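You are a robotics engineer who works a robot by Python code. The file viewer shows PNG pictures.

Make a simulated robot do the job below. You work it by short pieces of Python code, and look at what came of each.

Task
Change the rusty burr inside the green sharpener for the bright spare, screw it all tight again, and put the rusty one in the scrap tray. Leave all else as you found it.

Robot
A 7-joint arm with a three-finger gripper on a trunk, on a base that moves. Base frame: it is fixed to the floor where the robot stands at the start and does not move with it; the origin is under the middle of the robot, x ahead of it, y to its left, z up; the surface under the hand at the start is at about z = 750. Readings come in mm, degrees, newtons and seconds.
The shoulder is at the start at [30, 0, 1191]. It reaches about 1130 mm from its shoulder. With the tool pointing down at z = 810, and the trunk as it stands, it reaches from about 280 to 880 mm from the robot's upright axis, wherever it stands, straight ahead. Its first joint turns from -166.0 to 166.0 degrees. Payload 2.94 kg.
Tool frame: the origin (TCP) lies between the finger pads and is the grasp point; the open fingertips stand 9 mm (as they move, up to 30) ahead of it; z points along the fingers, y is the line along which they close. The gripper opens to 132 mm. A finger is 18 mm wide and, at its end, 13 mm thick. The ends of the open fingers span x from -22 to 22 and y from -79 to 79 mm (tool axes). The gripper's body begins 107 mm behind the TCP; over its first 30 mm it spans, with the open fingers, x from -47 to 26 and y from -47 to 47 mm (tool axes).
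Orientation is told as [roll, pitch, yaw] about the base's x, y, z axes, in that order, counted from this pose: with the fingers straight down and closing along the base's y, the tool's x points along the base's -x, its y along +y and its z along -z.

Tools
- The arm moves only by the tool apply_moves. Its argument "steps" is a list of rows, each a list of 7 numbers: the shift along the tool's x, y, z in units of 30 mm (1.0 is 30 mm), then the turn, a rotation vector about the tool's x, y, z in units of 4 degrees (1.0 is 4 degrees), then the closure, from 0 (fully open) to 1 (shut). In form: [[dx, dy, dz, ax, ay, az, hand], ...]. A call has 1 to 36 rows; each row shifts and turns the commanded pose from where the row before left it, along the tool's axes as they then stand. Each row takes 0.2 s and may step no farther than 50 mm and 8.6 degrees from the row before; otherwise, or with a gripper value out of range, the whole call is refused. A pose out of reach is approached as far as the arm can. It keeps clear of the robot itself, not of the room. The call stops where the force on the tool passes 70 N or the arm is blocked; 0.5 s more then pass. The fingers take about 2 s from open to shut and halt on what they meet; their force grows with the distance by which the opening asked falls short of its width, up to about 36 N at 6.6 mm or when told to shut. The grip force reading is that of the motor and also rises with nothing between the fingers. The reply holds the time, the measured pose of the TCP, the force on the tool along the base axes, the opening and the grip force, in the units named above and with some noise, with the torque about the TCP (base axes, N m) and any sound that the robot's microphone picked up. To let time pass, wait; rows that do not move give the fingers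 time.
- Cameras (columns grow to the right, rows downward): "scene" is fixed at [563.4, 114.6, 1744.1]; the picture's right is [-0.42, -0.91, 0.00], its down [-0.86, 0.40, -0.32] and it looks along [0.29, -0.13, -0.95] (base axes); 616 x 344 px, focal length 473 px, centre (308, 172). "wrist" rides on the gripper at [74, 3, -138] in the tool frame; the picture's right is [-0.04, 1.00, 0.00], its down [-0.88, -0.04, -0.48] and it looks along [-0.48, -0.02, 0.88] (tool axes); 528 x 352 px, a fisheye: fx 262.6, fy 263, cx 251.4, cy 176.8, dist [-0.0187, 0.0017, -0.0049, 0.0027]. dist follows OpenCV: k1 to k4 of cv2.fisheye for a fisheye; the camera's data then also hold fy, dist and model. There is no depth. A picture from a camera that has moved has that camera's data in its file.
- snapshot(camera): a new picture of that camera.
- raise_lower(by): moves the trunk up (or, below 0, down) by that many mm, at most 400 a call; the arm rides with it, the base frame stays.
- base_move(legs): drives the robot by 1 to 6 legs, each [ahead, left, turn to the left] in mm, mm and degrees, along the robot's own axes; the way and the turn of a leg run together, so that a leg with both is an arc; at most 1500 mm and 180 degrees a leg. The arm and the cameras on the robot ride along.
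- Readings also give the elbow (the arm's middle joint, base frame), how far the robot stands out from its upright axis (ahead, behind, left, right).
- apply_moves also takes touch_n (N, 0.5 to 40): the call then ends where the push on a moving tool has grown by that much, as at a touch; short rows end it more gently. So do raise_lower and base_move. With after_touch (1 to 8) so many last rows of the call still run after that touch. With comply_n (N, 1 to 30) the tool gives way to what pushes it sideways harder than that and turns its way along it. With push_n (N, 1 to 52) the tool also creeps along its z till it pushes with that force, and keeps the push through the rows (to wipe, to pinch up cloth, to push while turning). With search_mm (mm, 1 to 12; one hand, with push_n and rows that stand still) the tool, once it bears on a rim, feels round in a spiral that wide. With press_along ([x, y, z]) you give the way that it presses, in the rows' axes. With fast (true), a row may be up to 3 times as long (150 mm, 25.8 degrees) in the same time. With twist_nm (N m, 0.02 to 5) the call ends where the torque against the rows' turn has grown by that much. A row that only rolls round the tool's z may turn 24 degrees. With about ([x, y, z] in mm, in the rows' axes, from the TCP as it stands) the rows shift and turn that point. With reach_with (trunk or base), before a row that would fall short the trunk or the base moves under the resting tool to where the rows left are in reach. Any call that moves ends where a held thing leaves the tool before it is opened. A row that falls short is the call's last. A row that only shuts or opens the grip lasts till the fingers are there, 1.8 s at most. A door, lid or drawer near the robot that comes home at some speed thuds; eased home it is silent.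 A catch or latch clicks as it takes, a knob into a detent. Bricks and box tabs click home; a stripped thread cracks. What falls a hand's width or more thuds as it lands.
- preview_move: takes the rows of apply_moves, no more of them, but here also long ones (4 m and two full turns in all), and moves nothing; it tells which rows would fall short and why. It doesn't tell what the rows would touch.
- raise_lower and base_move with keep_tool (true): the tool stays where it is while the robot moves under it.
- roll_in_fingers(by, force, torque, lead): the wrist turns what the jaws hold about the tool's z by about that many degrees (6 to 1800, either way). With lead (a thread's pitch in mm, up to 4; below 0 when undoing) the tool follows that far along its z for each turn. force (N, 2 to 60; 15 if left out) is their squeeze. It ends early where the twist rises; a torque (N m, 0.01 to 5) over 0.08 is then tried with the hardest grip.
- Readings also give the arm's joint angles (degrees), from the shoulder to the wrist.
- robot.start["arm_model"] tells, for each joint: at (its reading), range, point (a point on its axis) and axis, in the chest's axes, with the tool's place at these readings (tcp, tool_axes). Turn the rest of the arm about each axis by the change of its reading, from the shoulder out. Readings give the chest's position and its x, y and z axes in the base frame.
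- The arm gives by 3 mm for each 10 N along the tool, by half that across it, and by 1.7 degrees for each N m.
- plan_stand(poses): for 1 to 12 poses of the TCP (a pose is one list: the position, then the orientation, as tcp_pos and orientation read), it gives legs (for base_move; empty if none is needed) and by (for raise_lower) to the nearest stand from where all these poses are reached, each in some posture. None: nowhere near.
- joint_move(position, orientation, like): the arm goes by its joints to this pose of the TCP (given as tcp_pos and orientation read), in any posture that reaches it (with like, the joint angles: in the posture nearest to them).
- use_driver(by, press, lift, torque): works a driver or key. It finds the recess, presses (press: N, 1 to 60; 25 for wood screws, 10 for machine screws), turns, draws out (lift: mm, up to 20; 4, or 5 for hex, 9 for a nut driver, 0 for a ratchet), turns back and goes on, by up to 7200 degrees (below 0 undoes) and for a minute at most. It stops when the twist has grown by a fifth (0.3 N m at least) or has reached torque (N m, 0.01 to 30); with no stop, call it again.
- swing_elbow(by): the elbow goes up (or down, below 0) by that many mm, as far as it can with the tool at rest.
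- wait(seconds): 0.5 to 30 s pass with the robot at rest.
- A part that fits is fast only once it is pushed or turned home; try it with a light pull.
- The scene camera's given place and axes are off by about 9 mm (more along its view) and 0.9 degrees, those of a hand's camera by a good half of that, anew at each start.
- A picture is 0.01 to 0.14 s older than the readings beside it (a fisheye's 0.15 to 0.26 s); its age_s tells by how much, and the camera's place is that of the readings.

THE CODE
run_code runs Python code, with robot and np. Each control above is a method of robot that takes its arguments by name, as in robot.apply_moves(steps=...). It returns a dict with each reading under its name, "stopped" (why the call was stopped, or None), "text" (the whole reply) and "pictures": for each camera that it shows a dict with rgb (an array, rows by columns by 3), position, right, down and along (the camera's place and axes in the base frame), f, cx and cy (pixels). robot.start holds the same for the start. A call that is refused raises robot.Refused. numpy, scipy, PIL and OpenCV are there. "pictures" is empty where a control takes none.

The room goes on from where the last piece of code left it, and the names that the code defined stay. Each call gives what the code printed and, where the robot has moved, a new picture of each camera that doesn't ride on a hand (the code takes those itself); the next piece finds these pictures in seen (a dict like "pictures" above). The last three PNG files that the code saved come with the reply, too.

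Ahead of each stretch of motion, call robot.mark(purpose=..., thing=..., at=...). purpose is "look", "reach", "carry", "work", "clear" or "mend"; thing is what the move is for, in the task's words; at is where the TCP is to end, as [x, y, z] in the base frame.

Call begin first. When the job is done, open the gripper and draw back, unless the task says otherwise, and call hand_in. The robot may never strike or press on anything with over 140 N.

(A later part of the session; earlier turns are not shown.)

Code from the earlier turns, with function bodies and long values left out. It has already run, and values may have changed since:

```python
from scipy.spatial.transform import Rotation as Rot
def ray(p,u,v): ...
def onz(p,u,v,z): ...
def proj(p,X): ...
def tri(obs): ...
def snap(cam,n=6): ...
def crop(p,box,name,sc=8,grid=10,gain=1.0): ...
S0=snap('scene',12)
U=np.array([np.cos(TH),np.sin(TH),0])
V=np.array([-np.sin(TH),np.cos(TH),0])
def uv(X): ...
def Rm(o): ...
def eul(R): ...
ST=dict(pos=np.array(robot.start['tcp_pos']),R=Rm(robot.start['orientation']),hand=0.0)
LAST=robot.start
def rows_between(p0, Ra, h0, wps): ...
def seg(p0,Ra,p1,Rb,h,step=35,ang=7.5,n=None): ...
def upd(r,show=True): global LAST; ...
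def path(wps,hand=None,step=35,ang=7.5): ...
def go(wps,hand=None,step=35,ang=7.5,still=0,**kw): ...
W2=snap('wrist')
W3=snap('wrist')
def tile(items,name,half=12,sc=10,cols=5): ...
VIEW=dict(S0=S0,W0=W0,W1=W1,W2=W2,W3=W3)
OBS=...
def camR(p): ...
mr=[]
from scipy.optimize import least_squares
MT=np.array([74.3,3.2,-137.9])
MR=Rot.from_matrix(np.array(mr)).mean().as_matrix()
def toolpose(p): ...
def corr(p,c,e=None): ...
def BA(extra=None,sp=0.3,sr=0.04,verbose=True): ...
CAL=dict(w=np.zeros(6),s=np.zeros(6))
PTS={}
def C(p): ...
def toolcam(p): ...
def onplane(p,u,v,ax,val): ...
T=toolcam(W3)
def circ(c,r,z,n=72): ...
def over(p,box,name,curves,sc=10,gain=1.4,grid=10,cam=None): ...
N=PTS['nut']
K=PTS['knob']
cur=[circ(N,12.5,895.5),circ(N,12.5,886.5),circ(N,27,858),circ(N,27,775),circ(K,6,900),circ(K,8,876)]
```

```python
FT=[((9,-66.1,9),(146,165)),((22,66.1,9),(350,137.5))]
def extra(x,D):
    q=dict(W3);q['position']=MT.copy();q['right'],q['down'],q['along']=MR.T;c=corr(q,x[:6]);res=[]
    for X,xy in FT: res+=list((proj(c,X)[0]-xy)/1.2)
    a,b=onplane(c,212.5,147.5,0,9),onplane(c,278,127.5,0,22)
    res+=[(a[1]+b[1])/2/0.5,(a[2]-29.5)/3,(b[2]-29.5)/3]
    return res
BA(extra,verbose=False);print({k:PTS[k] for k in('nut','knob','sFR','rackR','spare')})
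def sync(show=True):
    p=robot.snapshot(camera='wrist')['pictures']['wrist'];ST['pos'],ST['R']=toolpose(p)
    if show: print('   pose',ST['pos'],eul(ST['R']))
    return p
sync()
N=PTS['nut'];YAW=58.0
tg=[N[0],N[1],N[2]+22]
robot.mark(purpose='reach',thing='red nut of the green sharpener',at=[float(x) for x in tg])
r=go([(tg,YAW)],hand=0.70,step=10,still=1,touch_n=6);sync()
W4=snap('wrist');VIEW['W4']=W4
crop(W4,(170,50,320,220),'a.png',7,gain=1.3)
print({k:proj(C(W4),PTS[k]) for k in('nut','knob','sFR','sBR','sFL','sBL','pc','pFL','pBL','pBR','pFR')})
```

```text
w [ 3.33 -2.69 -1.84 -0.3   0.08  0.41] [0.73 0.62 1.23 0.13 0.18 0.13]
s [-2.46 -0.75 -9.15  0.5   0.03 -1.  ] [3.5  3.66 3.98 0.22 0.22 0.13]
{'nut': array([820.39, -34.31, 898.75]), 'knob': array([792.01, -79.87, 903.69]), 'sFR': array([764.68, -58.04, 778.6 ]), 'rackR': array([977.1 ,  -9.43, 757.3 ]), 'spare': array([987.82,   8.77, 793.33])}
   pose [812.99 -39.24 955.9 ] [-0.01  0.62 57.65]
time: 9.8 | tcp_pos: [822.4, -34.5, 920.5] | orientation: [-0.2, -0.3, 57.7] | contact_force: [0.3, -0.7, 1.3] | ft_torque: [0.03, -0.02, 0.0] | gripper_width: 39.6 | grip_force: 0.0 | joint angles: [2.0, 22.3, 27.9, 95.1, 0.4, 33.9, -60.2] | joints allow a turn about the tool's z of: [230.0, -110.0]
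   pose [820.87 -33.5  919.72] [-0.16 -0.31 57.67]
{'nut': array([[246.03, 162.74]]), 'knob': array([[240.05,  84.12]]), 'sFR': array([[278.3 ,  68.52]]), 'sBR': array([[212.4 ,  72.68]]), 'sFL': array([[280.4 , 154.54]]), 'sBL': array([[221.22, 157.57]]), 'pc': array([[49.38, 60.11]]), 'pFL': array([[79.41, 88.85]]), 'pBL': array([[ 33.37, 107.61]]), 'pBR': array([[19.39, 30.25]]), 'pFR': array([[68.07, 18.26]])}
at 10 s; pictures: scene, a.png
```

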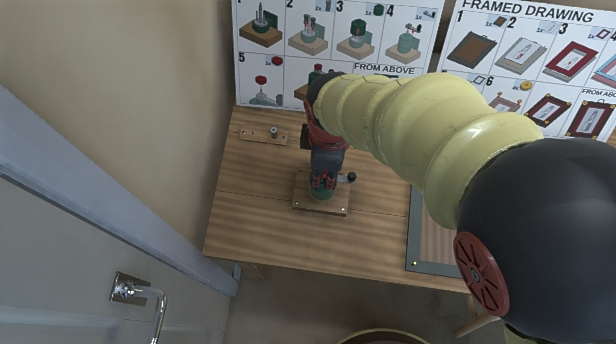

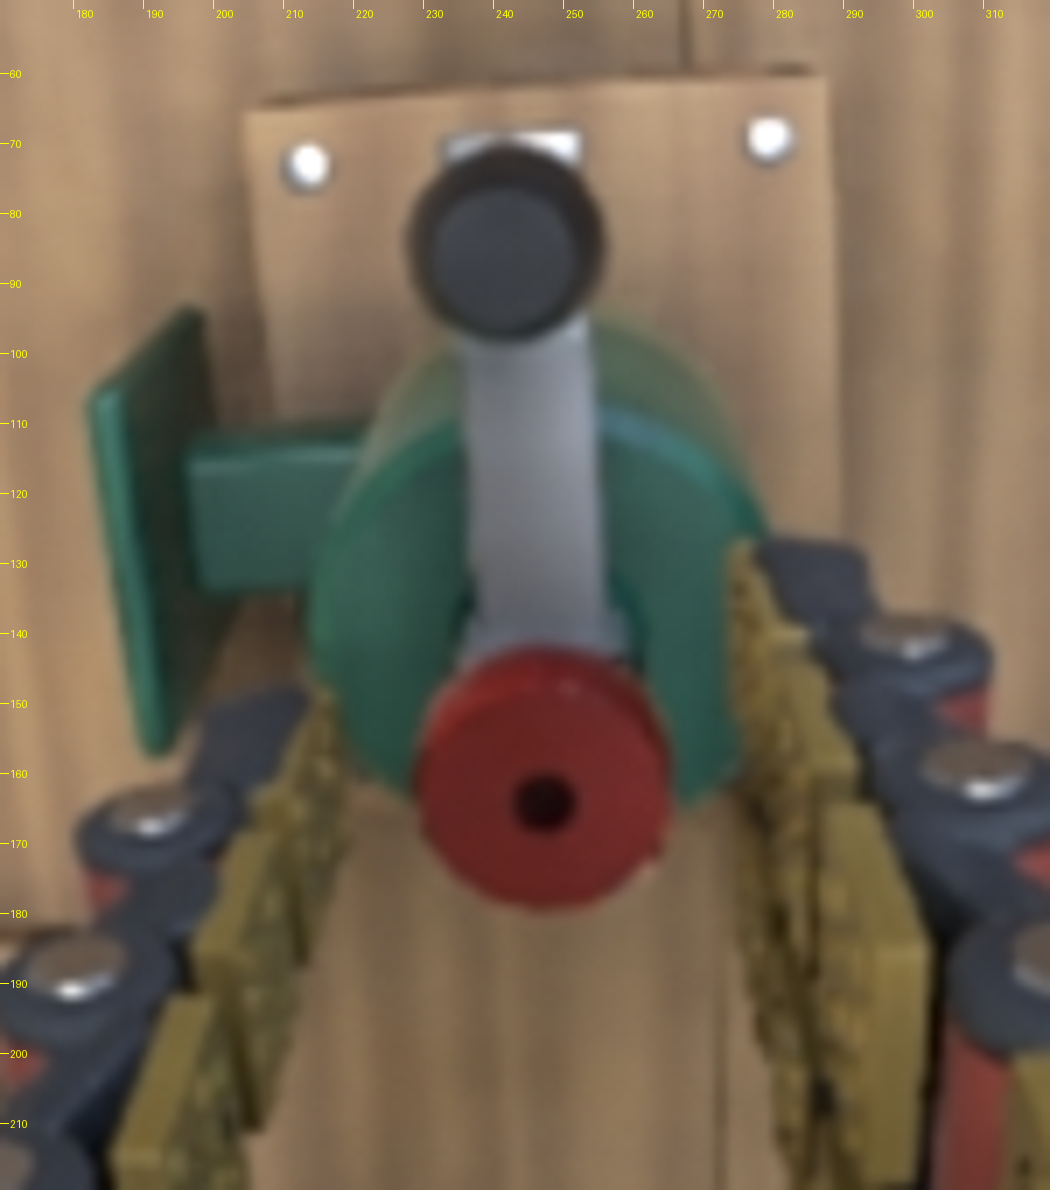

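```python
def blob(p,u,v,r=3,sign=1,ch=None):
    g=p['rgb'].mean(2) if ch is None else ch(p['rgb'])
    for _ in range(5):
        yy,xx=np.mgrid[int(v)-r-2:int(v)+r+4,int(u)-r-2:int(u)+r+4];d=np.hypot(xx-u,yy-v);a=g[yy,xx]*sign
        bg=np.median(a[(d>r)&(d<r+1.5)]);w=np.clip(a-bg,0,None)*(d<=r)
        u,v=(w*xx).sum()/w.sum(),(w*yy).sum()/w.sum()
    return float(u),float(v)
OBS['nut']['W4']=(247.3,164.1);OBS['knob']['W4']=(241.0,85.6);OBS['sFR']['W4']=(279.4,69.4);OBS['sBR']['W4']=(213.3,73.4)
for k in('pc','pFL','pBL','pFR'):
    u,v=proj(C(W4),PTS[k])[0]+1;OBS[k]['W4']=blob(W4,u,v,3,1,lambda a:a[...,2])
    OBS[k]['W3']=blob(W3,*OBS[k]['W3'],3,1,lambda a:a[...,2]);print(k,u-1,v-1,OBS[k])
BA(extra,sp=0.5,sr=0.1)
T=toolcam(W4)
def ell(p,u,v,r0,r1,ch,angs):
    from scipy.ndimage import map_coordinates
    g=ch(p['rgb']);out=[]
    for a in np.radians(angs):
        rr=np.arange(r0,r1,0.1);s=map_coordinates(g,[v+rr*np.sin(a),u+rr*np.cos(a)],order=3);i=np.argmax(np.abs(np.gradient(s)));out.append((u+rr[i]*np.cos(a),v+rr[i]*np.sin(a)))
    return np.array(out)
for z in(19,21,23,25): print(z,onplane(T,247.3,164.1,2,z),np.linalg.norm(onplane(T,229,163,2,z)-onplane(T,265.7,161.5,2,z)))
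```

```text
pc 49.3822154290452 60.11386238189105 {'S0': (381.3, 98), 'W1': (326.3, 257.3), 'W3': (65.62035158891143, 65.14976335361732), 'W4': (50.53690127077223, 60.29105571847507)}
pFL 79.41141241549249 88.8478083310473 {'S0': (358.4, 108.3), 'W2': (168, 199.7), 'W3': (93.04684014869889, 91.73754646840149), 'W4': (80.9805570152391, 88.83131897004729)}
pBL 33.374562379670095 107.60886353912635 {'S0': (362.2, 82.5), 'W2': (149.7, 231), 'W3': (51.26074074074074, 107.76172839506175), 'W4': (34.90669144981413, 107.55947955390333)}
pFR 68.07216385332111 18.257069921978967 {'S0': (400, 112.2), 'W3': (82.21373456790124, 26.966820987654323), 'W4': (69.17245370370371, 18.30439814814815)}
S0 rms 0.14 []
W2 rms 0.14 []
W3 rms 0.09 []
W4 rms 0.1 []
W1 rms 0.08 []
w [ 3.28 -2.65 -1.97 -0.28  0.14  0.27] [0.73 0.65 1.3  0.15 0.19 0.18]
s [ -2.62  -1.36 -10.33   0.43   0.    -1.07] [3.66 3.8  4.13 0.23 0.23 0.17]
sFR [764.35 -57.56 777.91] [0.85 0.77 2.41] [674.94 363.31 777.91]
sFL [816.73  27.36 777.92] [1.   1.15 2.42] [673.31 463.08 777.92]
sBR [823.47 -94.02 777.89] [1.04 0.81 2.42] [744.39 364.45 777.89]
sBL [875.79  -9.32 777.92] [1.28 1.13 2.42] [742.83 464.   777.92]
nut [820.16 -33.73 898.72] [0.86 0.84 2.02] [709.12 413.46 898.72]
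knob [792.14 -79.43 902.74] [0.77 0.62 2.21] [710.13 359.87 902.74]
spare [987.88   9.7  792.43] [2.14 1.41 2.93] [827.01 540.41 792.43]
rackR [977.13  -8.54 756.31] [2.11 1.37 3.06] [827.79 519.26 756.31]
rackL [1025.37   70.83  756.32] [2.42 1.76 3.06] [825.66 612.11 756.32]
y1 [ 816.81 -323.92  768.39] [1.49 1.27 2.14] [862.64 167.18 768.39]
y2 [ 795.88 -357.89  768.38] [1.51 1.32 2.14] [863.31 127.29 768.38]
y3 [ 774.93 -391.68  768.39] [1.54 1.38 2.14] [863.87  87.54 768.39]
y4 [ 753.83 -425.82  768.38] [1.59 1.45 2.14] [864.48  47.41 768.38]
pc [ 958.33 -242.97  801.72] [1.69 1.49 2.17] [938.25 311.63 801.72]
pFL [ 966.76 -192.61  773.23] [2.45 1.49 3.53] [918.23 358.6  773.23]
pBL [ 997.44 -209.79  830.09] [2.19 1.43 2.5 ] [953.32 360.65 830.09]
pBR [ 950.38 -294.05  829.41] [1.6  1.53 2.03] [959.07 264.31 829.41]
pFR [ 920.06 -276.91  772.11] [2.39 2.51 4.27] [924.3  262.41 772.11]
{'W1': array([ 0.1 ,  0.05,  0.08,  0.02, -0.05,  0.01]), 'W2': array([-0.11,  0.16,  0.1 ,  0.03,  0.06, -0.09]), 'W3': array([ 0.25,  0.19, -0.39,  0.08,  0.05,  0.03]), 'W4': array([-0.23, -0.44,  0.16, -0.1 , -0.09,  0.03])}
19 [ 0.98  1.03 19.  ] 24.441904777899055
21 [ 0.01  0.96 21.  ] 24.75252913179773
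23 [-0.97  0.89 23.  ] 25.0631534856964
25 [-1.94  0.82 25.  ] 25.37377783959508
at 10 s; pictures: none, as the robot has not moved
```

```python
def rel(d=(0,0,0),a=(0,0,0),h=None): return [d[0]/30,d[1]/30,d[2]/30,a[0]/4,a[1]/4,a[2]/4,ST['hand'] if h is None else h]
def do(rows,**kw):
    rows=[[float(x) for x in r] for r in rows];ST['hand']=rows[-1][6];r=upd(robot.apply_moves(steps=rows,**kw));sync();return r
def hw(w): return float(np.clip(1-w/132.2,0,1))
tg=ST['pos']+ST['R']@np.array([0,0.9,2.0])
robot.mark(purpose='reach',thing='red nut of the green sharpener',at=[float(x) for x in tg])
rows=path([(tg,YAW)])+[rel(h=hw(30)),rel(h=hw(21.5)),rel(h=hw(21.5)),rel(h=hw(21.5))]
r=do(rows)
W5=snap('wrist');VIEW['W5']=W5
crop(W5,(170,50,320,220),'a.png',7,gain=1.3)
```

```text
time: 11.9 | tcp_pos: [821.9, -36.1, 918.1] | orientation: [0.4, -0.1, 58.1] | contact_force: [-1.2, 0.5, -0.5] | mean force: [-0.53, -0.04, 0.08] | ft_torque: [0.0, 0.01, 0.02] | gripper_width: 24.6 | grip_force: 13.8 | joint angles: [2.0, 22.9, 27.8, 94.7, 0.5, 34.7, -60.8] | joints allow a turn about the tool's z of: [230.0, -110.0]
   pose [820.47 -34.56 917.89] [ 0.42 -0.   58.25]
at 12 s; pictures: scene, a.png
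```

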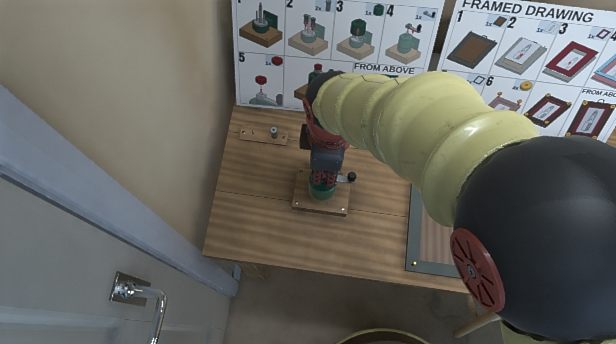

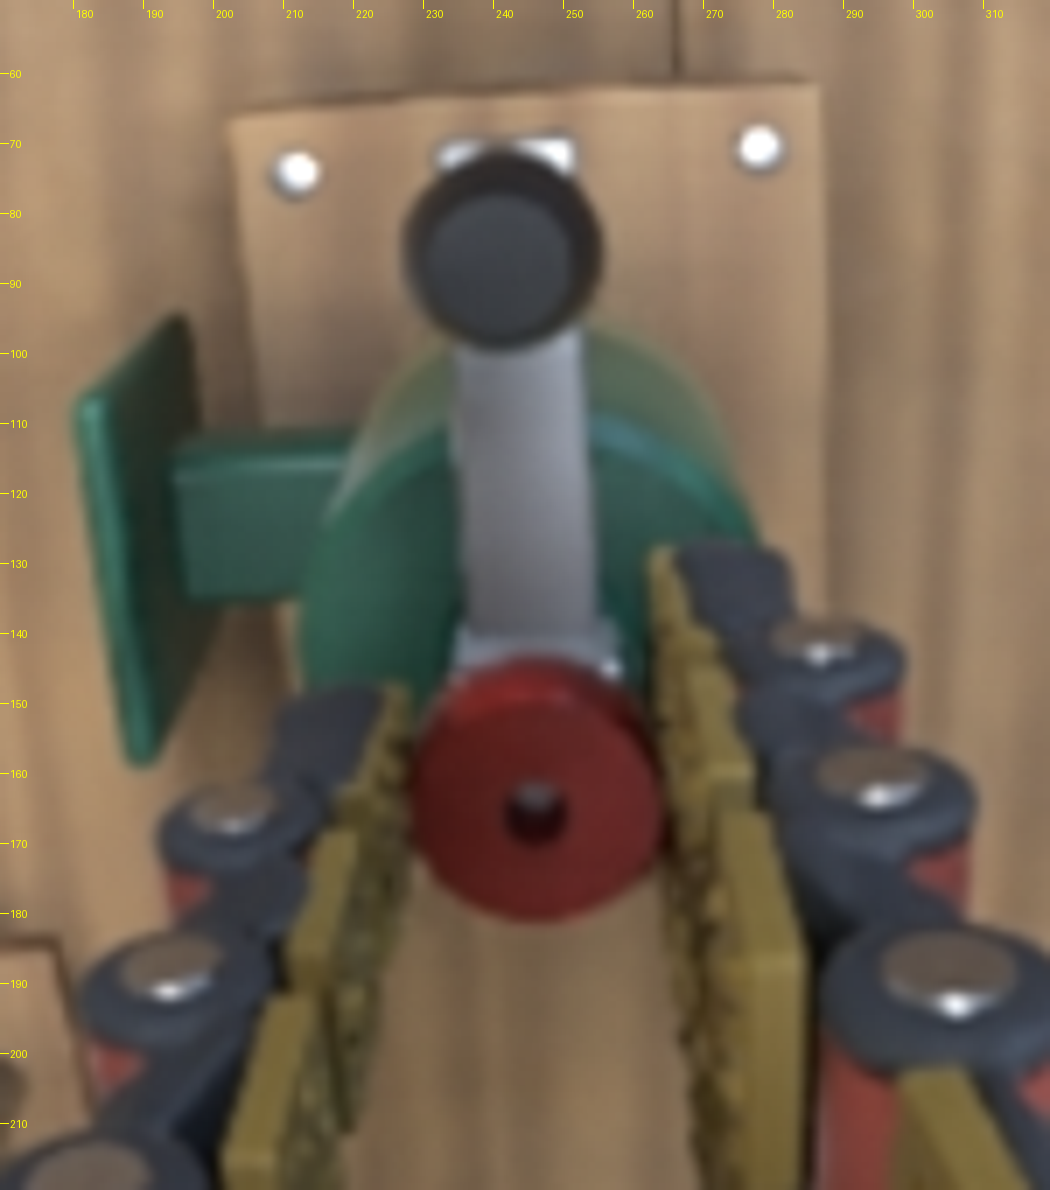

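```python
NUTPOSE=(ST['pos'].copy(),ST['R'].copy())
robot.mark(purpose='work',thing='red nut of the green sharpener',at=[820.4,-34,922])
r=upd(robot.roll_in_fingers(by=-720,force=20,torque=0.8,lead=-1.0));sync()
W6=snap('wrist');crop(W6,(150,40,340,230),'a.png',6,gain=1.3)
```

```text
time: 47.1 | tcp_pos: [822.0, -33.9, 921.2] | orientation: [0.3, 0.1, 58.7] | contact_force: [0.2, 0.6, 0.0] | mean force: [0.78, -0.42, -2.08] | ft_torque: [0.0, 0.03, -0.04] | gripper_width: 37.7 | grip_force: 0.0 | joint angles: [1.8, 19.7, 33.3, 91.1, -0.1, 35.9, -60.6] | fingers rolled: -720.0 | strokes: 6
   pose [822.72 -33.23 919.96] [ 0.29  0.25 58.71]
at 47 s; pictures: scene, a.png
```

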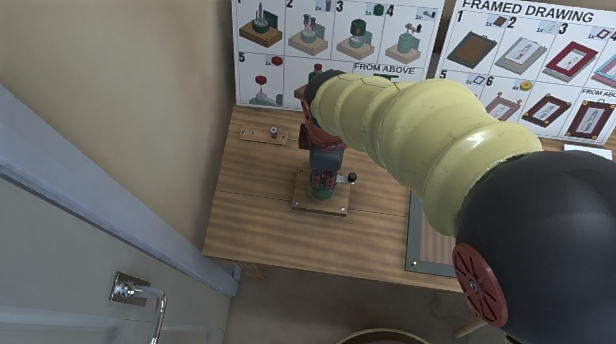

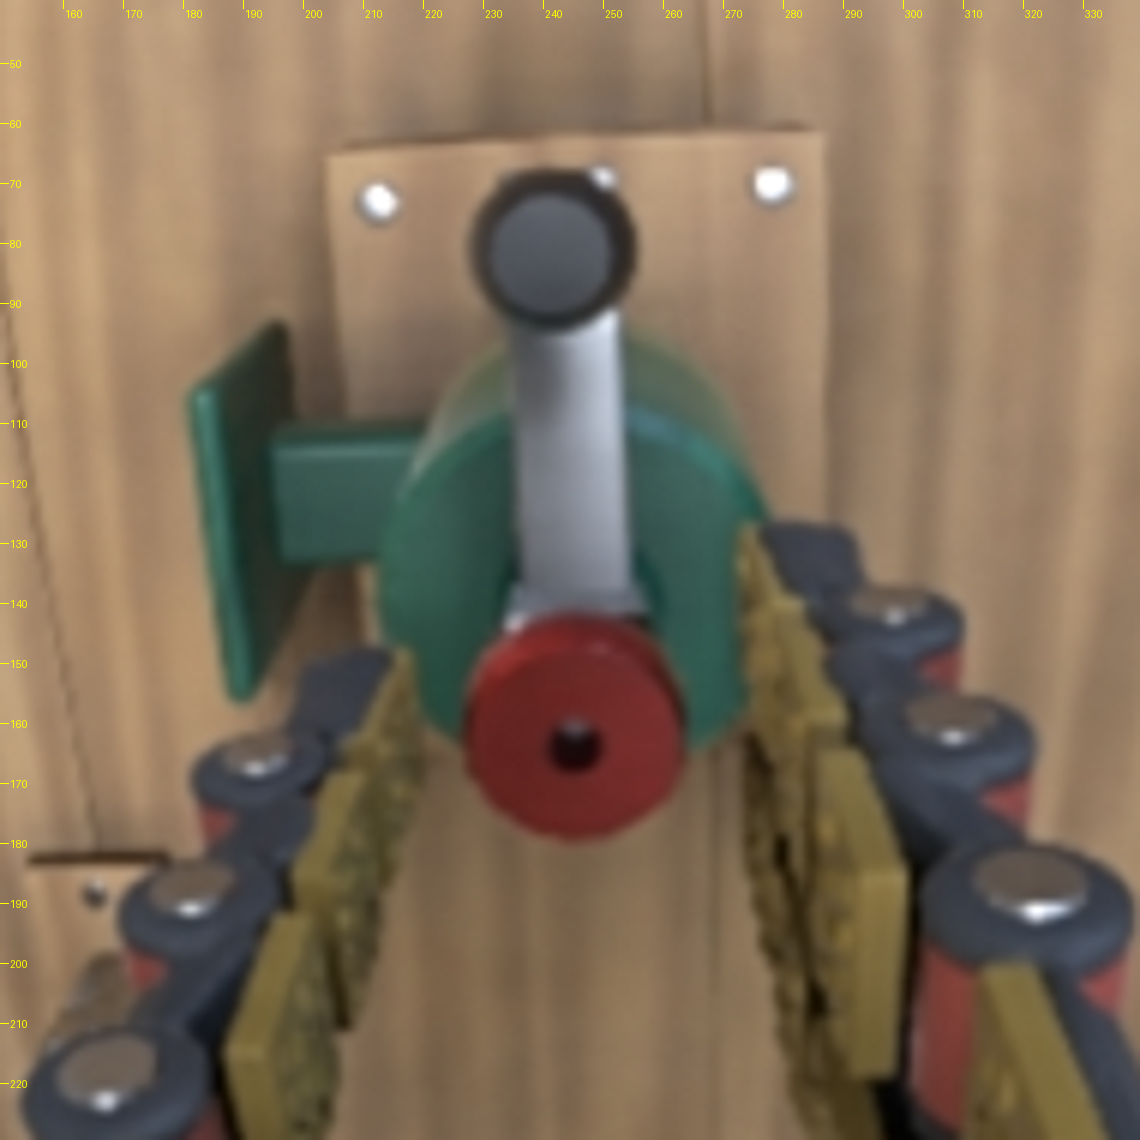

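```python
robot.mark(purpose='work',thing='red nut of the green sharpener',at=[821,-34,925])
r=upd(robot.roll_in_fingers(by=-1800,force=15,lead=-1.0));sync()
W7=snap('wrist');crop(W7,(150,40,340,230),'a.png',6,gain=1.3)
```

```text
time: 80.5 | tcp_pos: [822.3, -33.2, 928.6] | orientation: [0.3, 0.8, 149.0] | contact_force: [-0.8, 0.5, 0.1] | ft_torque: [0.03, -0.01, 0.04] | gripper_width: 24.5 | grip_force: 35.5 | joint angles: [1.4, 18.0, 34.4, 90.9, -1.0, 35.8, -149.8] | fingers rolled: -810.0 | strokes: 6 | stopped: it has come off its thread and is still held
   pose [821.3  -32.63 927.71] [  0.26   0.84 148.96]
at 80 s; pictures: scene, a.png
```

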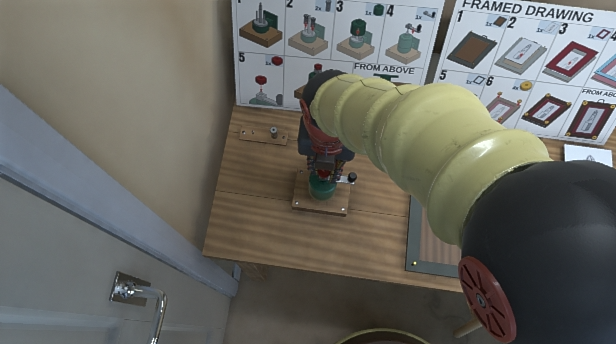

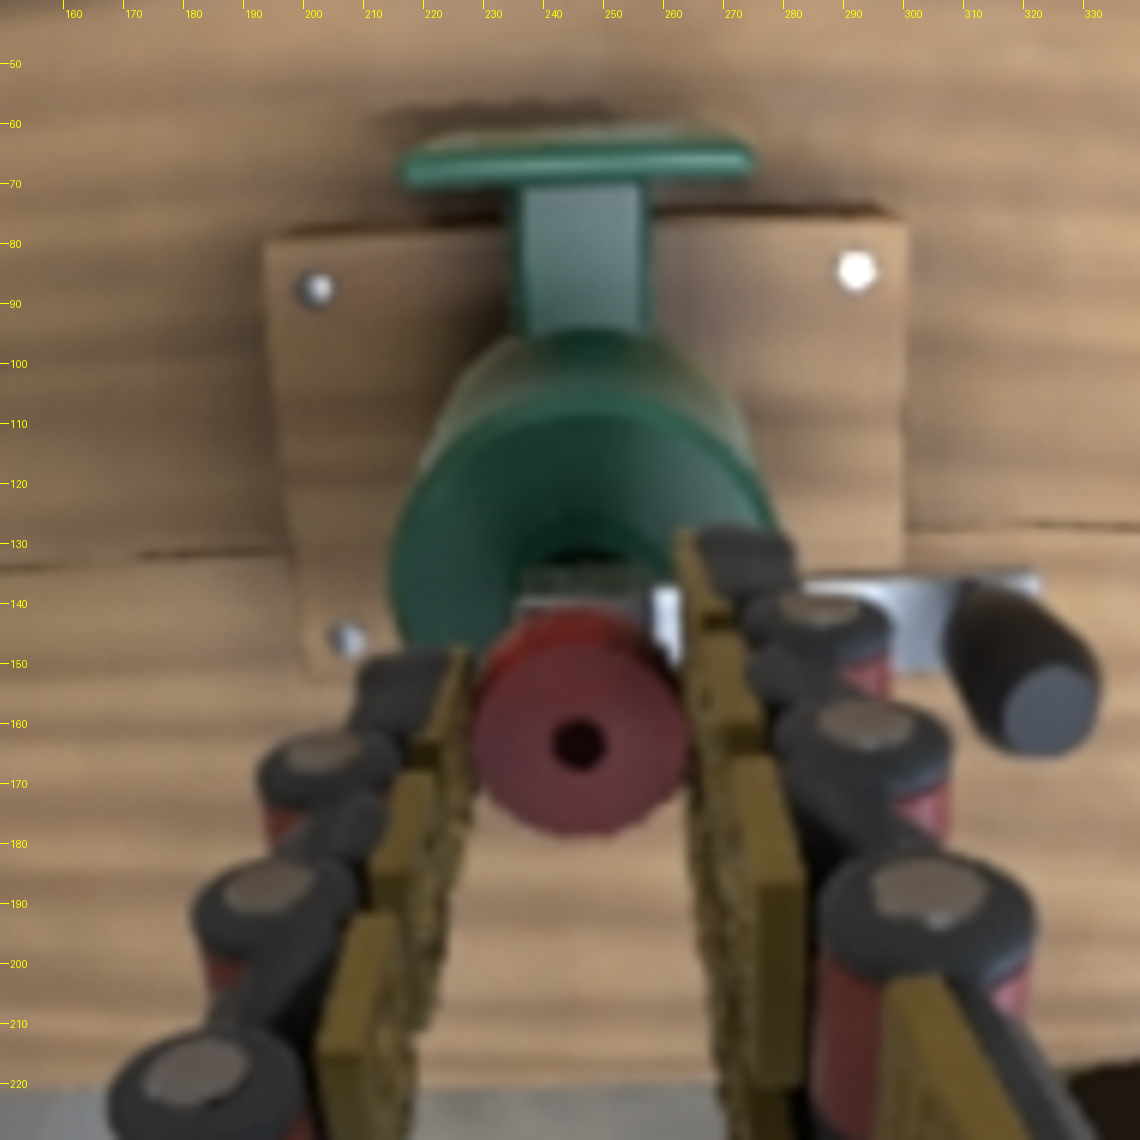

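```python
VIEW['W7']=W7
OBS['sBL']['W7']=(202.2,87.7);OBS['sBR']['W7']=(292.2,84.7);OBS['sFL']['W7']=(207.3,146.0)
BA(extra,sp=0.6,sr=0.15,verbose=False);print({k:PTS[k] for k in('nut','sFR','sFL','sBR','sBL','rackR','spare')})
print('centre',np.mean([PTS[k] for k in('sFR','sFL','sBR','sBL')],0),np.degrees(np.arctan2(*(PTS['sFL']+PTS['sBL']-PTS['sFR']-PTS['sBR'])[1::-1])))
def XY(u,v,z): return U*u+V*v+np.array([0,0,z])
ST['hand']=1.0
p0=ST['pos'].copy();NP=XY(600,305,800)
robot.mark(purpose='carry',thing='red nut',at=[float(NP[0]),float(NP[1]),785.])
r=go([(p0+[0,0,22],None,1,11),(XY(660,385,950),118),(XY(605,325,900),78),(NP+[0,0,30],YAW),(NP,YAW,1,15)],ang=8.3);sync()
W8=snap('wrist');crop(W8,(0,0,528,352),'w.png',3,20)
```

```text
w [ 3.33 -2.72 -1.65 -0.32  0.11  0.21] [0.73 0.65 1.23 0.15 0.18 0.2 ]
s [ -2.12  -0.9  -10.69   0.48  -0.04  -1.08] [3.72 3.77 4.12 0.22 0.22 0.2 ]
{'nut': array([820.45, -33.78, 898.44]), 'sFR': array([764.83, -57.64, 777.2 ]), 'sFL': array([817.24,  27.46, 777.21]), 'sBR': array([824.03, -94.11, 777.18]), 'sBL': array([876.56,  -9.46, 777.19]), 'rackR': array([977.87,  -8.52, 755.74]), 'spare': array([988.56,   9.75, 791.96])}
centre [820.67 -33.44 777.2 ] 58.27582379820491
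time: 84.1 | tcp_pos: [668.4, -69.0, 801.0] | orientation: [0.0, -0.1, 58.1] | contact_force: [0.3, 0.2, -0.6] | ft_torque: [0.03, -0.02, 0.0] | gripper_width: 24.5 | grip_force: 36.1 | joint angles: [7.4, 15.4, 48.8, 103.7, 0.5, 11.9, -66.0] | joints allow a turn about the tool's z of: [240.0, -100.0]
   pose [669.17 -67.15 799.56] [ 0.03 -0.05 58.  ]
at 84 s; pictures: scene, w.png
```

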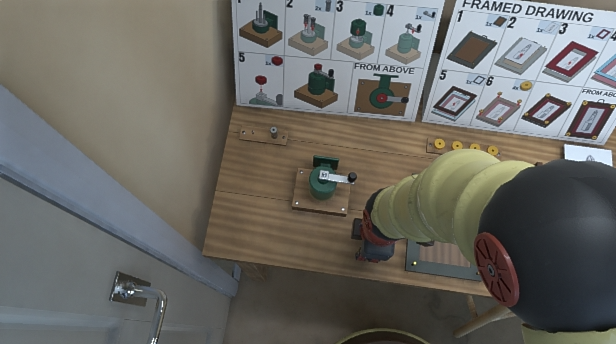

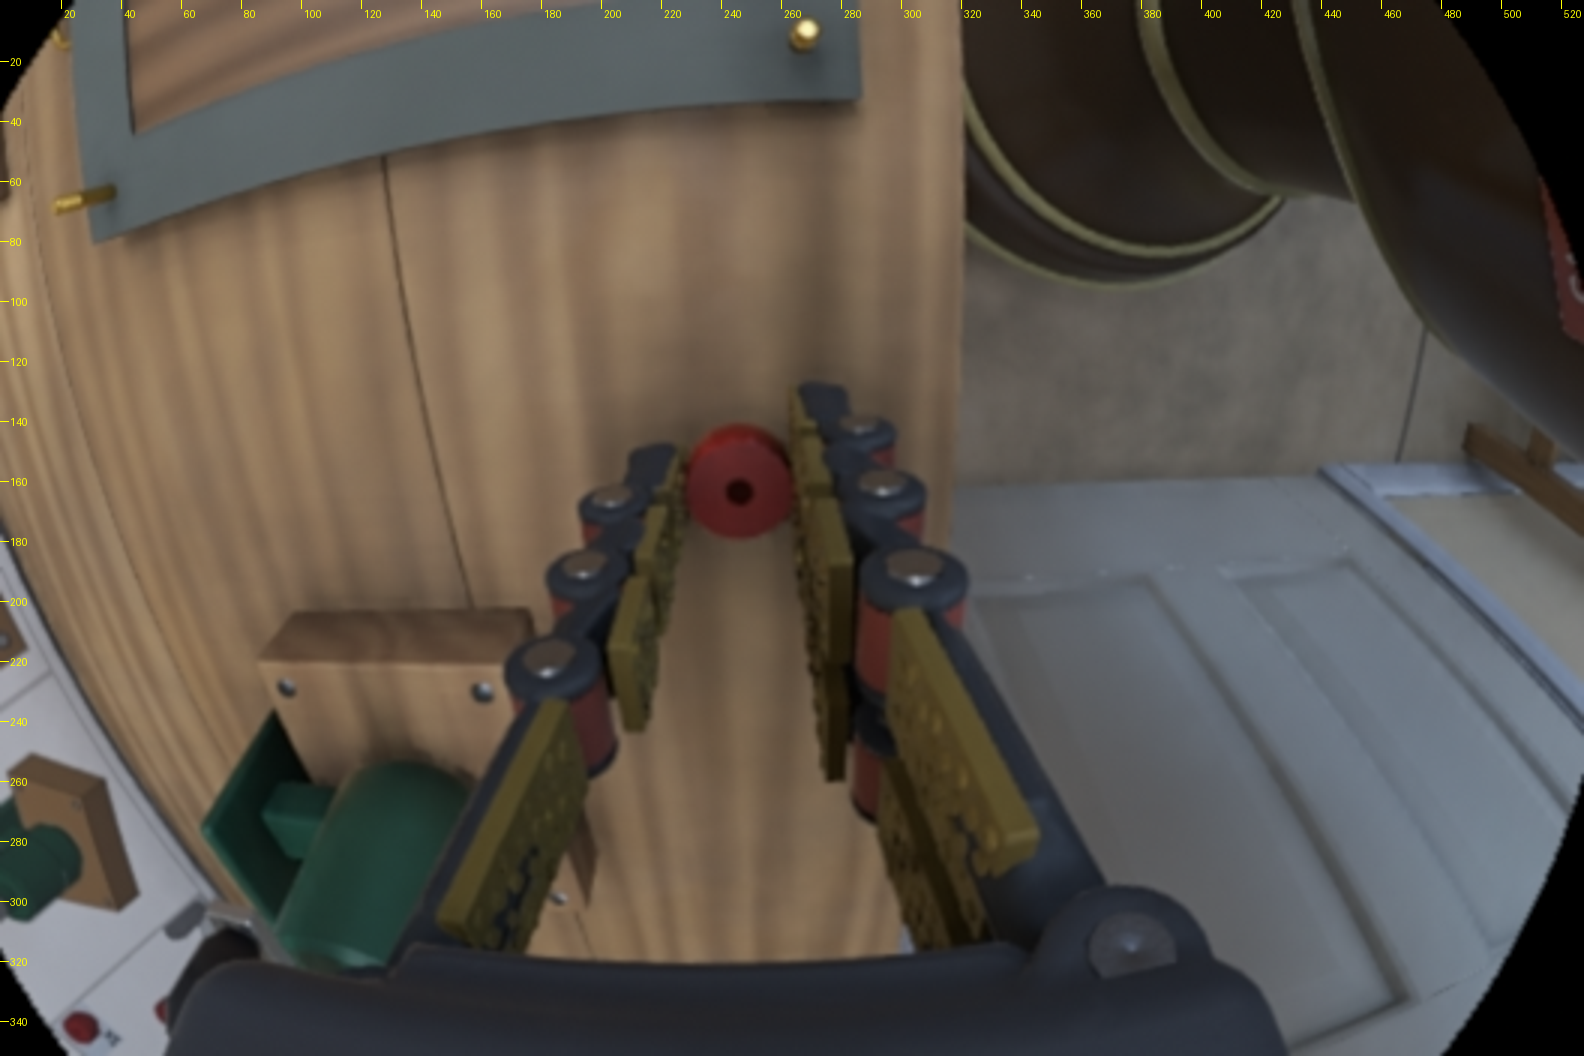

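```python
robot.mark(purpose='carry',thing='red nut',at=[669.,-67.,785.])
r=do([rel((0,0,4))]*2+[rel((0,0,1.5))]*10,touch_n=2.5)
W9=snap('wrist');crop(W9,(150,40,340,230),'a.png',6,gain=1.3)
S1=snap('scene');crop(S1,(295,150,365,210),'c.png',16)
```

```text
time: 86.3 | tcp_pos: [669.0, -67.4, 786.2] | orientation: [0.0, -0.1, 58.1] | contact_force: [0.7, 0.8, 1.7] | ft_torque: [-0.03, 0.0, -0.01] | gripper_width: 24.5 | grip_force: 35.4 | joint angles: [7.3, 17.3, 49.6, 102.4, 0.5, 10.4, -66.0] | joints allow a turn about the tool's z of: [240.0, -100.0] | stopped in row 9: the force on the tool changed by as much as was asked; the commanded pose now lies on the row's line, as far along as the tool got
   pose [667.7  -66.34 783.63] [ 0.01  0.05 57.92]
at 86 s; pictures: scene, a.png, c.png
```

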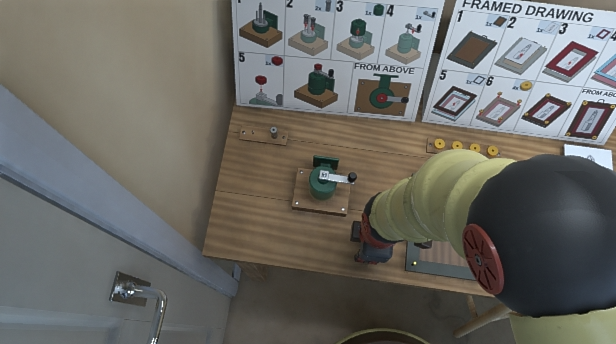

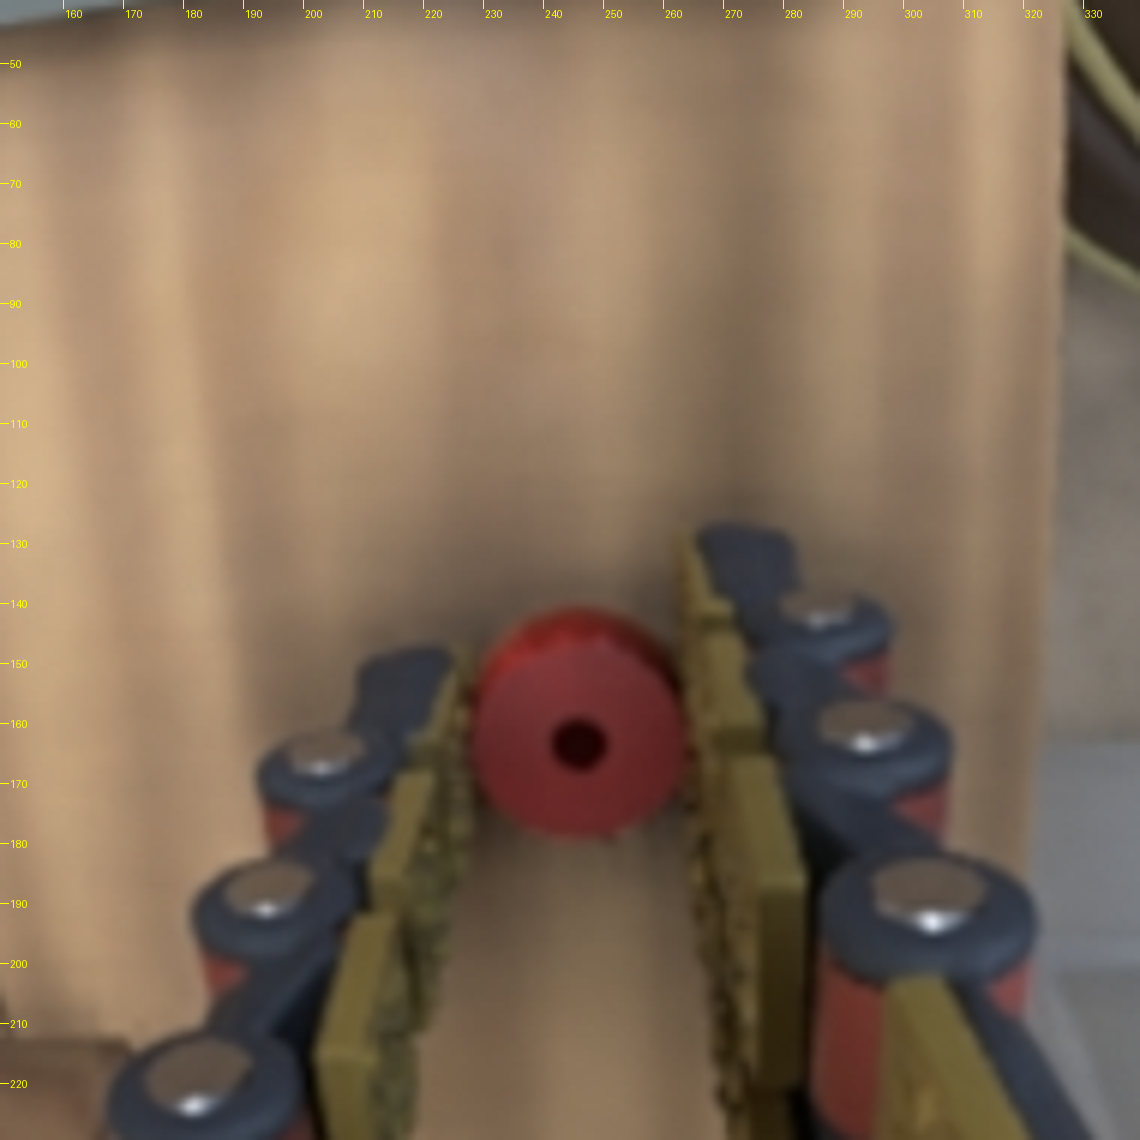

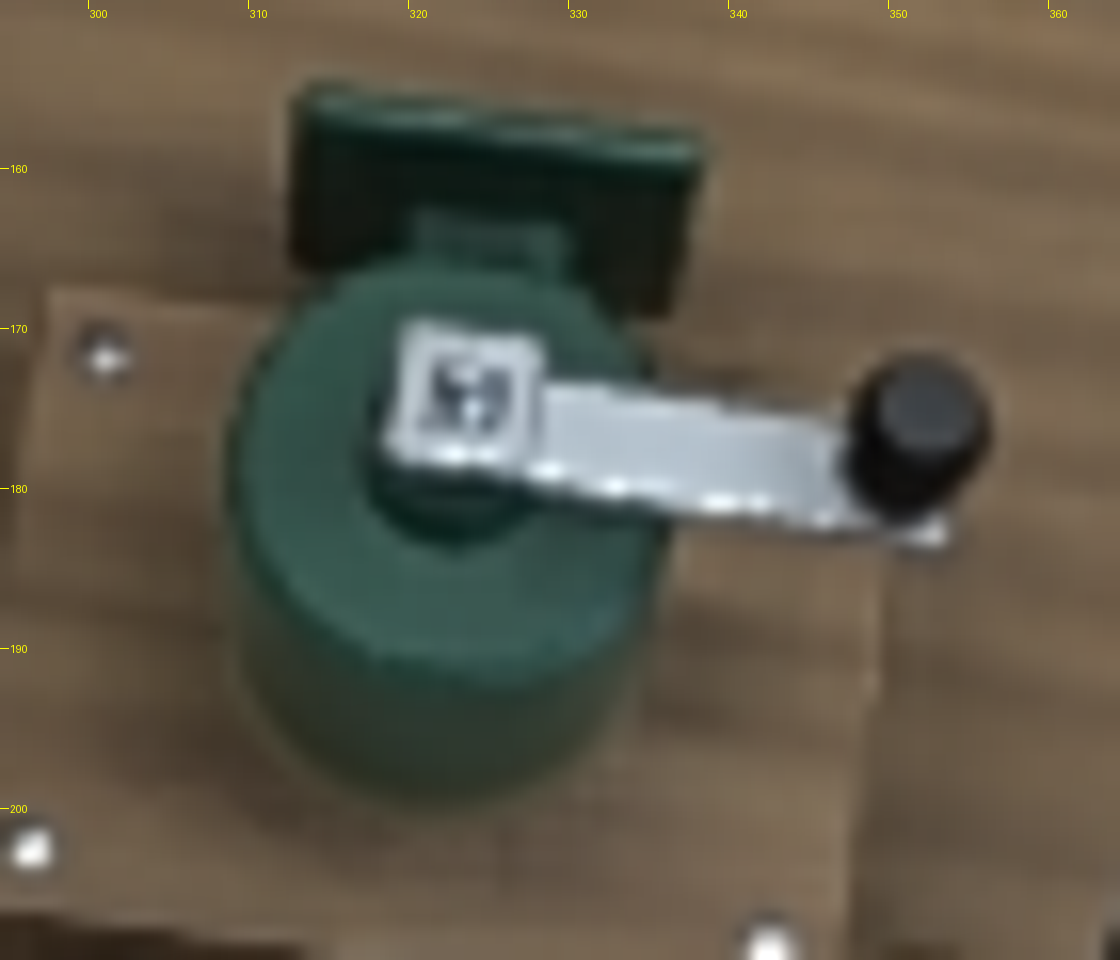

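```python
MEAS={}
def sync(show=True,pred=None,wt=0.5):
    p=robot.snapshot(camera='wrist')['pictures']['wrist'];a,A=toolpose(p)
    b,B=np.array(LAST['tcp_pos']),Rm(LAST['orientation'])
    m=(a+b)/2;M=Rot.from_matrix(np.array([A,B])).mean().as_matrix();MEAS['pos'],MEAS['R']=m,M
    if pred is not None:
        ST['pos']=wt*m+(1-wt)*pred[0];ST['R']=Rot.from_matrix(np.array([M,pred[1]])).mean([wt,1-wt]).as_matrix()
    else: ST['pos'],ST['R']=m,M
    if show: print('   meas',m,eul(M),'' if pred is None else ('pred',pred[0],eul(pred[1])))
def do(rows,wt=0.5,**kw):
    rows=[[float(x) for x in r] for r in rows];p,R=ST['pos'].copy(),ST['R'].copy()
    for w in rows: p=p+R@np.array(w[:3])*30;R=R@Rot.from_rotvec(np.radians(np.array(w[3:6])*4)).as_matrix()
    r=upd(robot.apply_moves(steps=rows,**kw));ST['hand']=rows[-1][6]
    ok=not r['stopped'] and not any(k in kw for k in('push_n','comply_n','about'))
    sync(pred=(p,R) if ok else None,wt=wt);return r
def mark(purpose,thing,at): robot.mark(purpose=purpose,thing=thing,at=[round(float(x),1) for x in at])
sync();NUT_T=(ST['pos'].copy(),ST['R'].copy());NUT_W=W9
AX=np.array([820.7,-33.8,0]);YAW=58.2
def Z(z): return np.array([0,0,z],float)
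mark('clear','red nut',ST['pos']+Z(25))
r=do([rel(h=hw(38)),rel(h=hw(38)),rel((0,0,-8),h=hw(38)),rel((0,0,-17),h=hw(38))])
W10=snap('wrist');crop(W10,(150,40,340,230),'b.png',5,gain=1.3)
mark('reach','crank',AX+Z(932))
r=do(path([(XY(605,320,900),YAW),(XY(650,385,948),YAW),(AX+Z(948),YAW,hw(32)),(AX+Z(932),YAW,hw(32),8)]))
W11=snap('wrist');crop(W11,(190,55,310,195),'a.png',8,gain=1.2)
```

```text
meas [668.35 -66.87 784.92] [ 0.   -0.02 58.01] 
time: 88.8 | tcp_pos: [671.0, -69.5, 810.8] | orientation: [0.0, -0.1, 58.1] | contact_force: [-0.5, 0.5, -0.2] | ft_torque: [0.01, -0.05, 0.03] | gripper_width: 37.6 | grip_force: 0.0 | joint angles: [7.5, 14.4, 48.2, 104.3, 0.3, 12.9, -65.9] | joints allow a turn about the tool's z of: [240.0, -100.0]
   meas [670.1  -69.37 810.09] [ 0.07 -0.   58.08] ('pred', array([668.34, -66.88, 809.92]), array([ 0.  , -0.02, 58.01]))
time: 91.3 | tcp_pos: [818.9, -31.1, 932.3] | orientation: [0.1, -0.2, 58.0] | contact_force: [0.7, -0.1, 0.0] | ft_torque: [-0.03, -0.03, -0.02] | gripper_width: 31.7 | grip_force: 0.0 | joint angles: [1.7, 17.7, 34.4, 90.9, 0.5, 36.7, -60.2] | joints allow a turn about the tool's z of: [230.0, -110.0]
   meas [819.09 -30.97 931.6 ] [ 0.08 -0.14 57.99] ('pred', array([820.7, -33.8, 932. ]), array([ 0. ,  0. , 58.2]))
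at 91 s; pictures: scene, b.png, a.png
```

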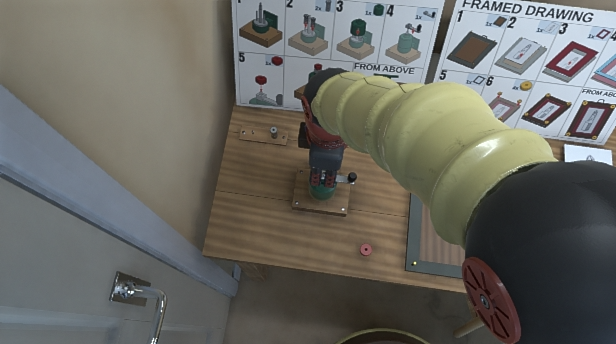

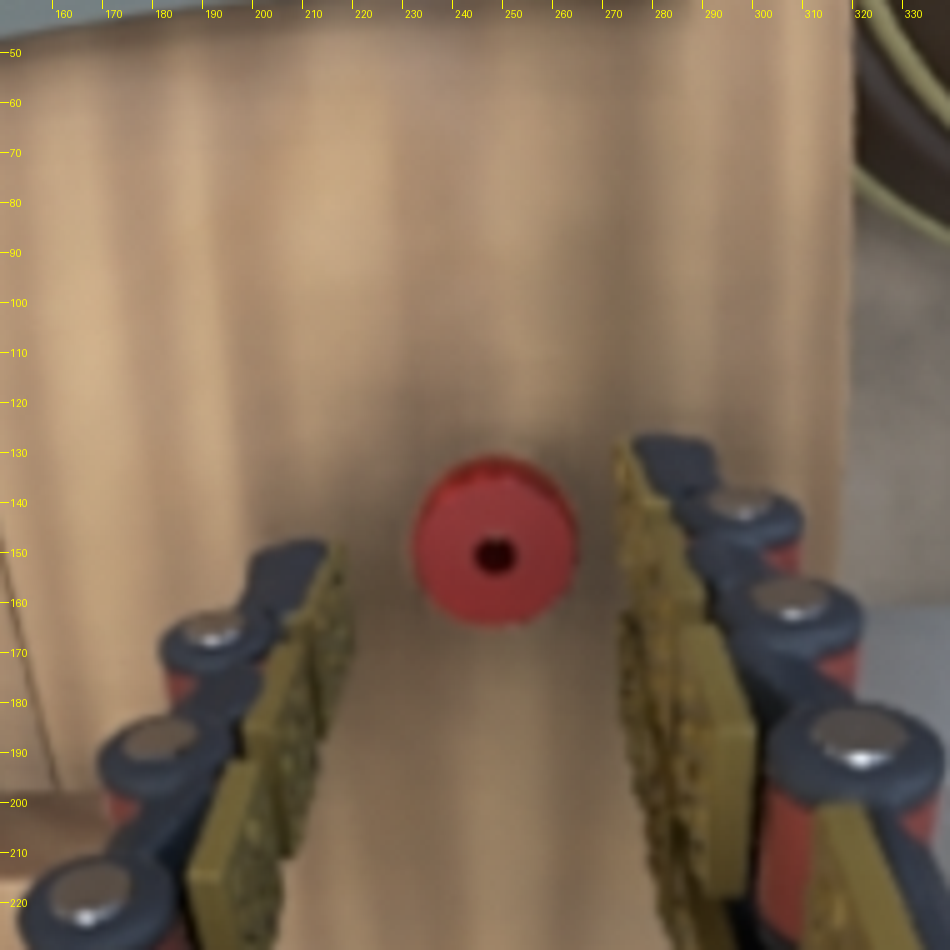

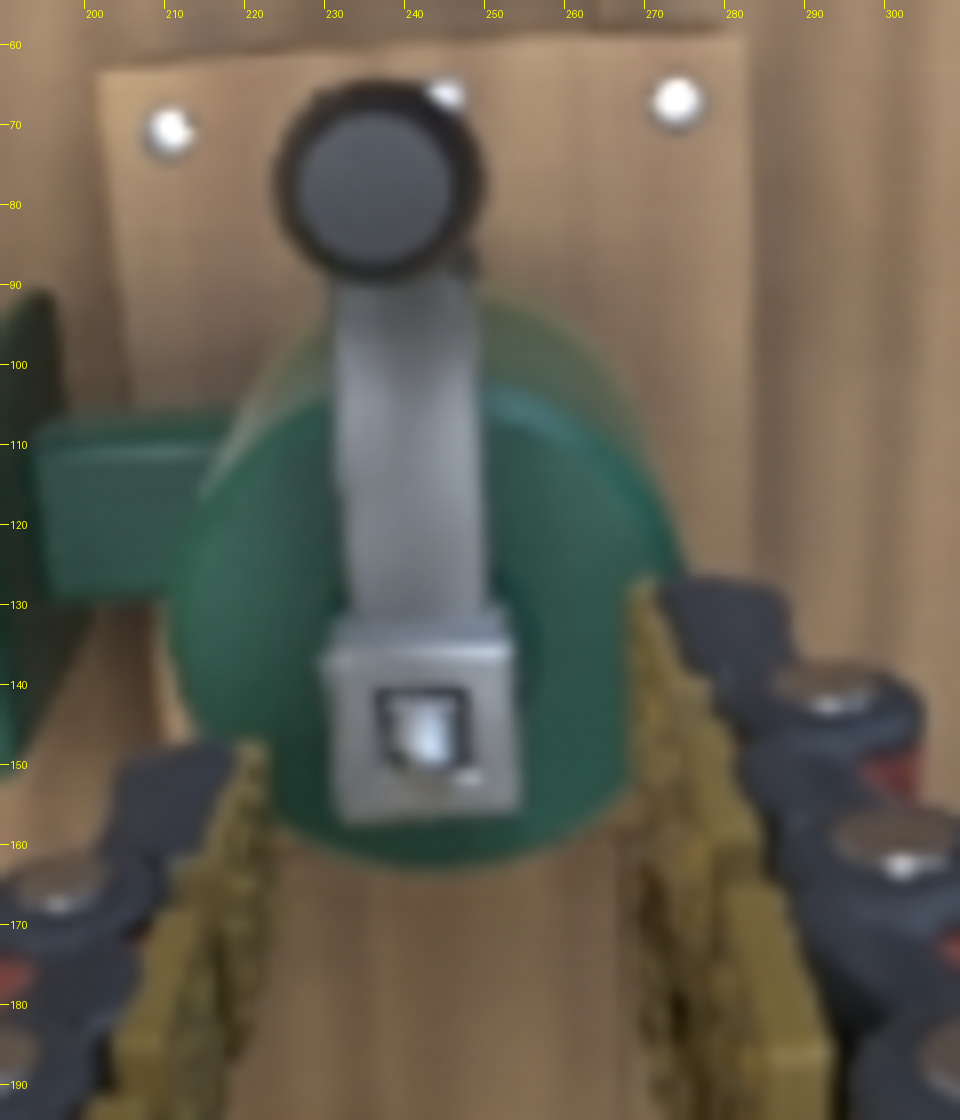

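```python
def locate(p,obs,sp=0.8,sr=0.07,show=True):
    # corrected camera + tool pose from known points
    X=np.array([PTS[k] for k in obs]);q=np.array(list(obs.values()),float)
    f=lambda e:np.r_[((proj(corr(p,CAL['w'],e),X)-q)/0.25).ravel(),e[:3]/sp,e[3:]/sr]
    e=least_squares(f,np.zeros(6)).x;c=corr(p,CAL['w'],e);tp,tR=toolpose(corr(p,np.zeros(6),e))
    if show: print('   located',tp,eul(tR),'e',e,'res',(f(e)[:-6]*.25))
    return c,tp,tR
for n in('W6','W8','W11'): VIEW[n]=globals()[n]
OBS['sFR'].update(W5=(278.0,70.8),W6=(278.2,70.4),W11=(274.1,67.2),W8=(160.6,230.3))
OBS['sBR'].update(W5=(211.9,74.4),W6=(212.4,73.2),W11=(210.7,70.9),W8=(95.3,228.7))
OBS['nut']['W5']=(246.0,165.6);OBS['knob']['W5']=(240.6,86.7)
OBS['knob2']=dict(W11=(236.2,77.8),W7=(324.3,158.2),W6=(241,81.7),S0=(352.4,175.3))
BA(extra,sp=0.8,sr=0.08)
items=[(k+' '+n,VIEW[n],*xy) for k in('sFR','sBR','sBL','sFL','knob2') for n,xy in OBS[k].items() if n[0]=='W']
tile(items,'a.png',cols=7,half=10)
```

```text
S0 rms 0.13 []
W2 rms 0.13 []
W3 rms 0.13 []
W4 rms 0.11 []
W5 rms 0.07 []
W6 rms 0.12 []
W11 rms 0.09 []
W8 rms 0.08 []
W7 rms 0.07 []
W1 rms 0.08 []
w [ 3.78 -2.73 -1.86 -0.3  -0.01  0.28] [0.52 0.61 1.19 0.13 0.13 0.15]
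s [ -4.69  -0.78 -12.14   0.49   0.1   -1.02] [3.12 3.24 3.25 0.19 0.19 0.16]
sFR [764.97 -57.61 776.22] [0.51 0.49 1.47] [675.49 363.61 776.22]
sFL [817.72  27.53 776.23] [0.61 0.66 1.48] [674.06 463.75 776.23]
sBR [824.24 -94.32 776.21] [0.57 0.55 1.48] [745.2  364.62 776.21]
sBL [877.15  -9.62 776.22] [0.69 0.7  1.49] [744.14 464.48 776.22]
nut [820.88 -33.64 897.6 ] [0.62 0.63 1.64] [709.68 413.92 897.6 ]
knob [792.64 -79.51 901.73] [0.54 0.5  1.8 ] [710.6  360.07 901.73]
spare [989.29   9.52 791.25] [1.69 1.03 2.51] [828.3  541.02 791.25]
rackR [978.54  -8.84 754.98] [1.58 1.   2.52] [829.13 519.76 754.98]
rackL [1026.98   70.71  754.99] [1.84 1.26 2.52] [827.08 612.88 754.99]
y1 [ 816.97 -324.71  768.41] [1.21 1.07 2.02] [863.2  166.61 768.41]
y2 [ 795.98 -358.7   768.41] [1.23 1.13 2.02] [863.83 126.67 768.41]
y3 [ 774.98 -392.5   768.42] [1.27 1.2  2.02] [864.35  86.87 768.42]
y4 [ 753.82 -426.66  768.42] [1.32 1.28 2.02] [864.93  46.69 768.42]
pc [ 959.16 -243.89  801.11] [1.35 1.23 2.1 ] [939.45 311.3  801.11]
pFL [ 967.74 -193.44  772.55] [2.09 1.3  3.28] [919.49 358.43 772.55]
pBL [ 998.35 -210.63  829.68] [1.84 1.25 2.31] [954.54 360.44 829.68]
pBR [ 951.01 -294.98  829.  ] [1.3  1.3  1.97] [960.11 263.87 829.  ]
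pFR [ 920.84 -277.97  771.28] [2.14 2.4  4.22] [925.52 261.95 771.28]
knob2 [791.95 -80.42 899.87] [0.5  0.5  1.39] [710.5  358.93 899.87]
{'W1': array([ 0.17,  0.14,  0.27,  0.02, -0.03,  0.  ]), 'W11': array([0.08, 0.18, 0.04, 0.03, 0.02, 0.01]), 'W2': array([-0.25,  0.22,  0.15,  0.03,  0.04, -0.07]), 'W3': array([ 0.62,  0.19, -0.77,  0.04,  0.05,  0.01]), 'W4': array([ 0.23, -0.87,  0.12, -0.05, -0.08,  0.02]), 'W5': array([ 0.11,  0.16,  0.11, -0.01, -0.03,  0.  ]), 'W6': array([-1.5 ,  0.19, -0.14, -0.02,  0.01,  0.01]), 'W7': array([ 0.06, -0.07, -0.19,  0.01, -0.  ,  0.02]), 'W8': array([ 0.11, -0.29,  0.25, -0.01, -0.01, -0.02])}
at 91 s; pictures: a.png
```

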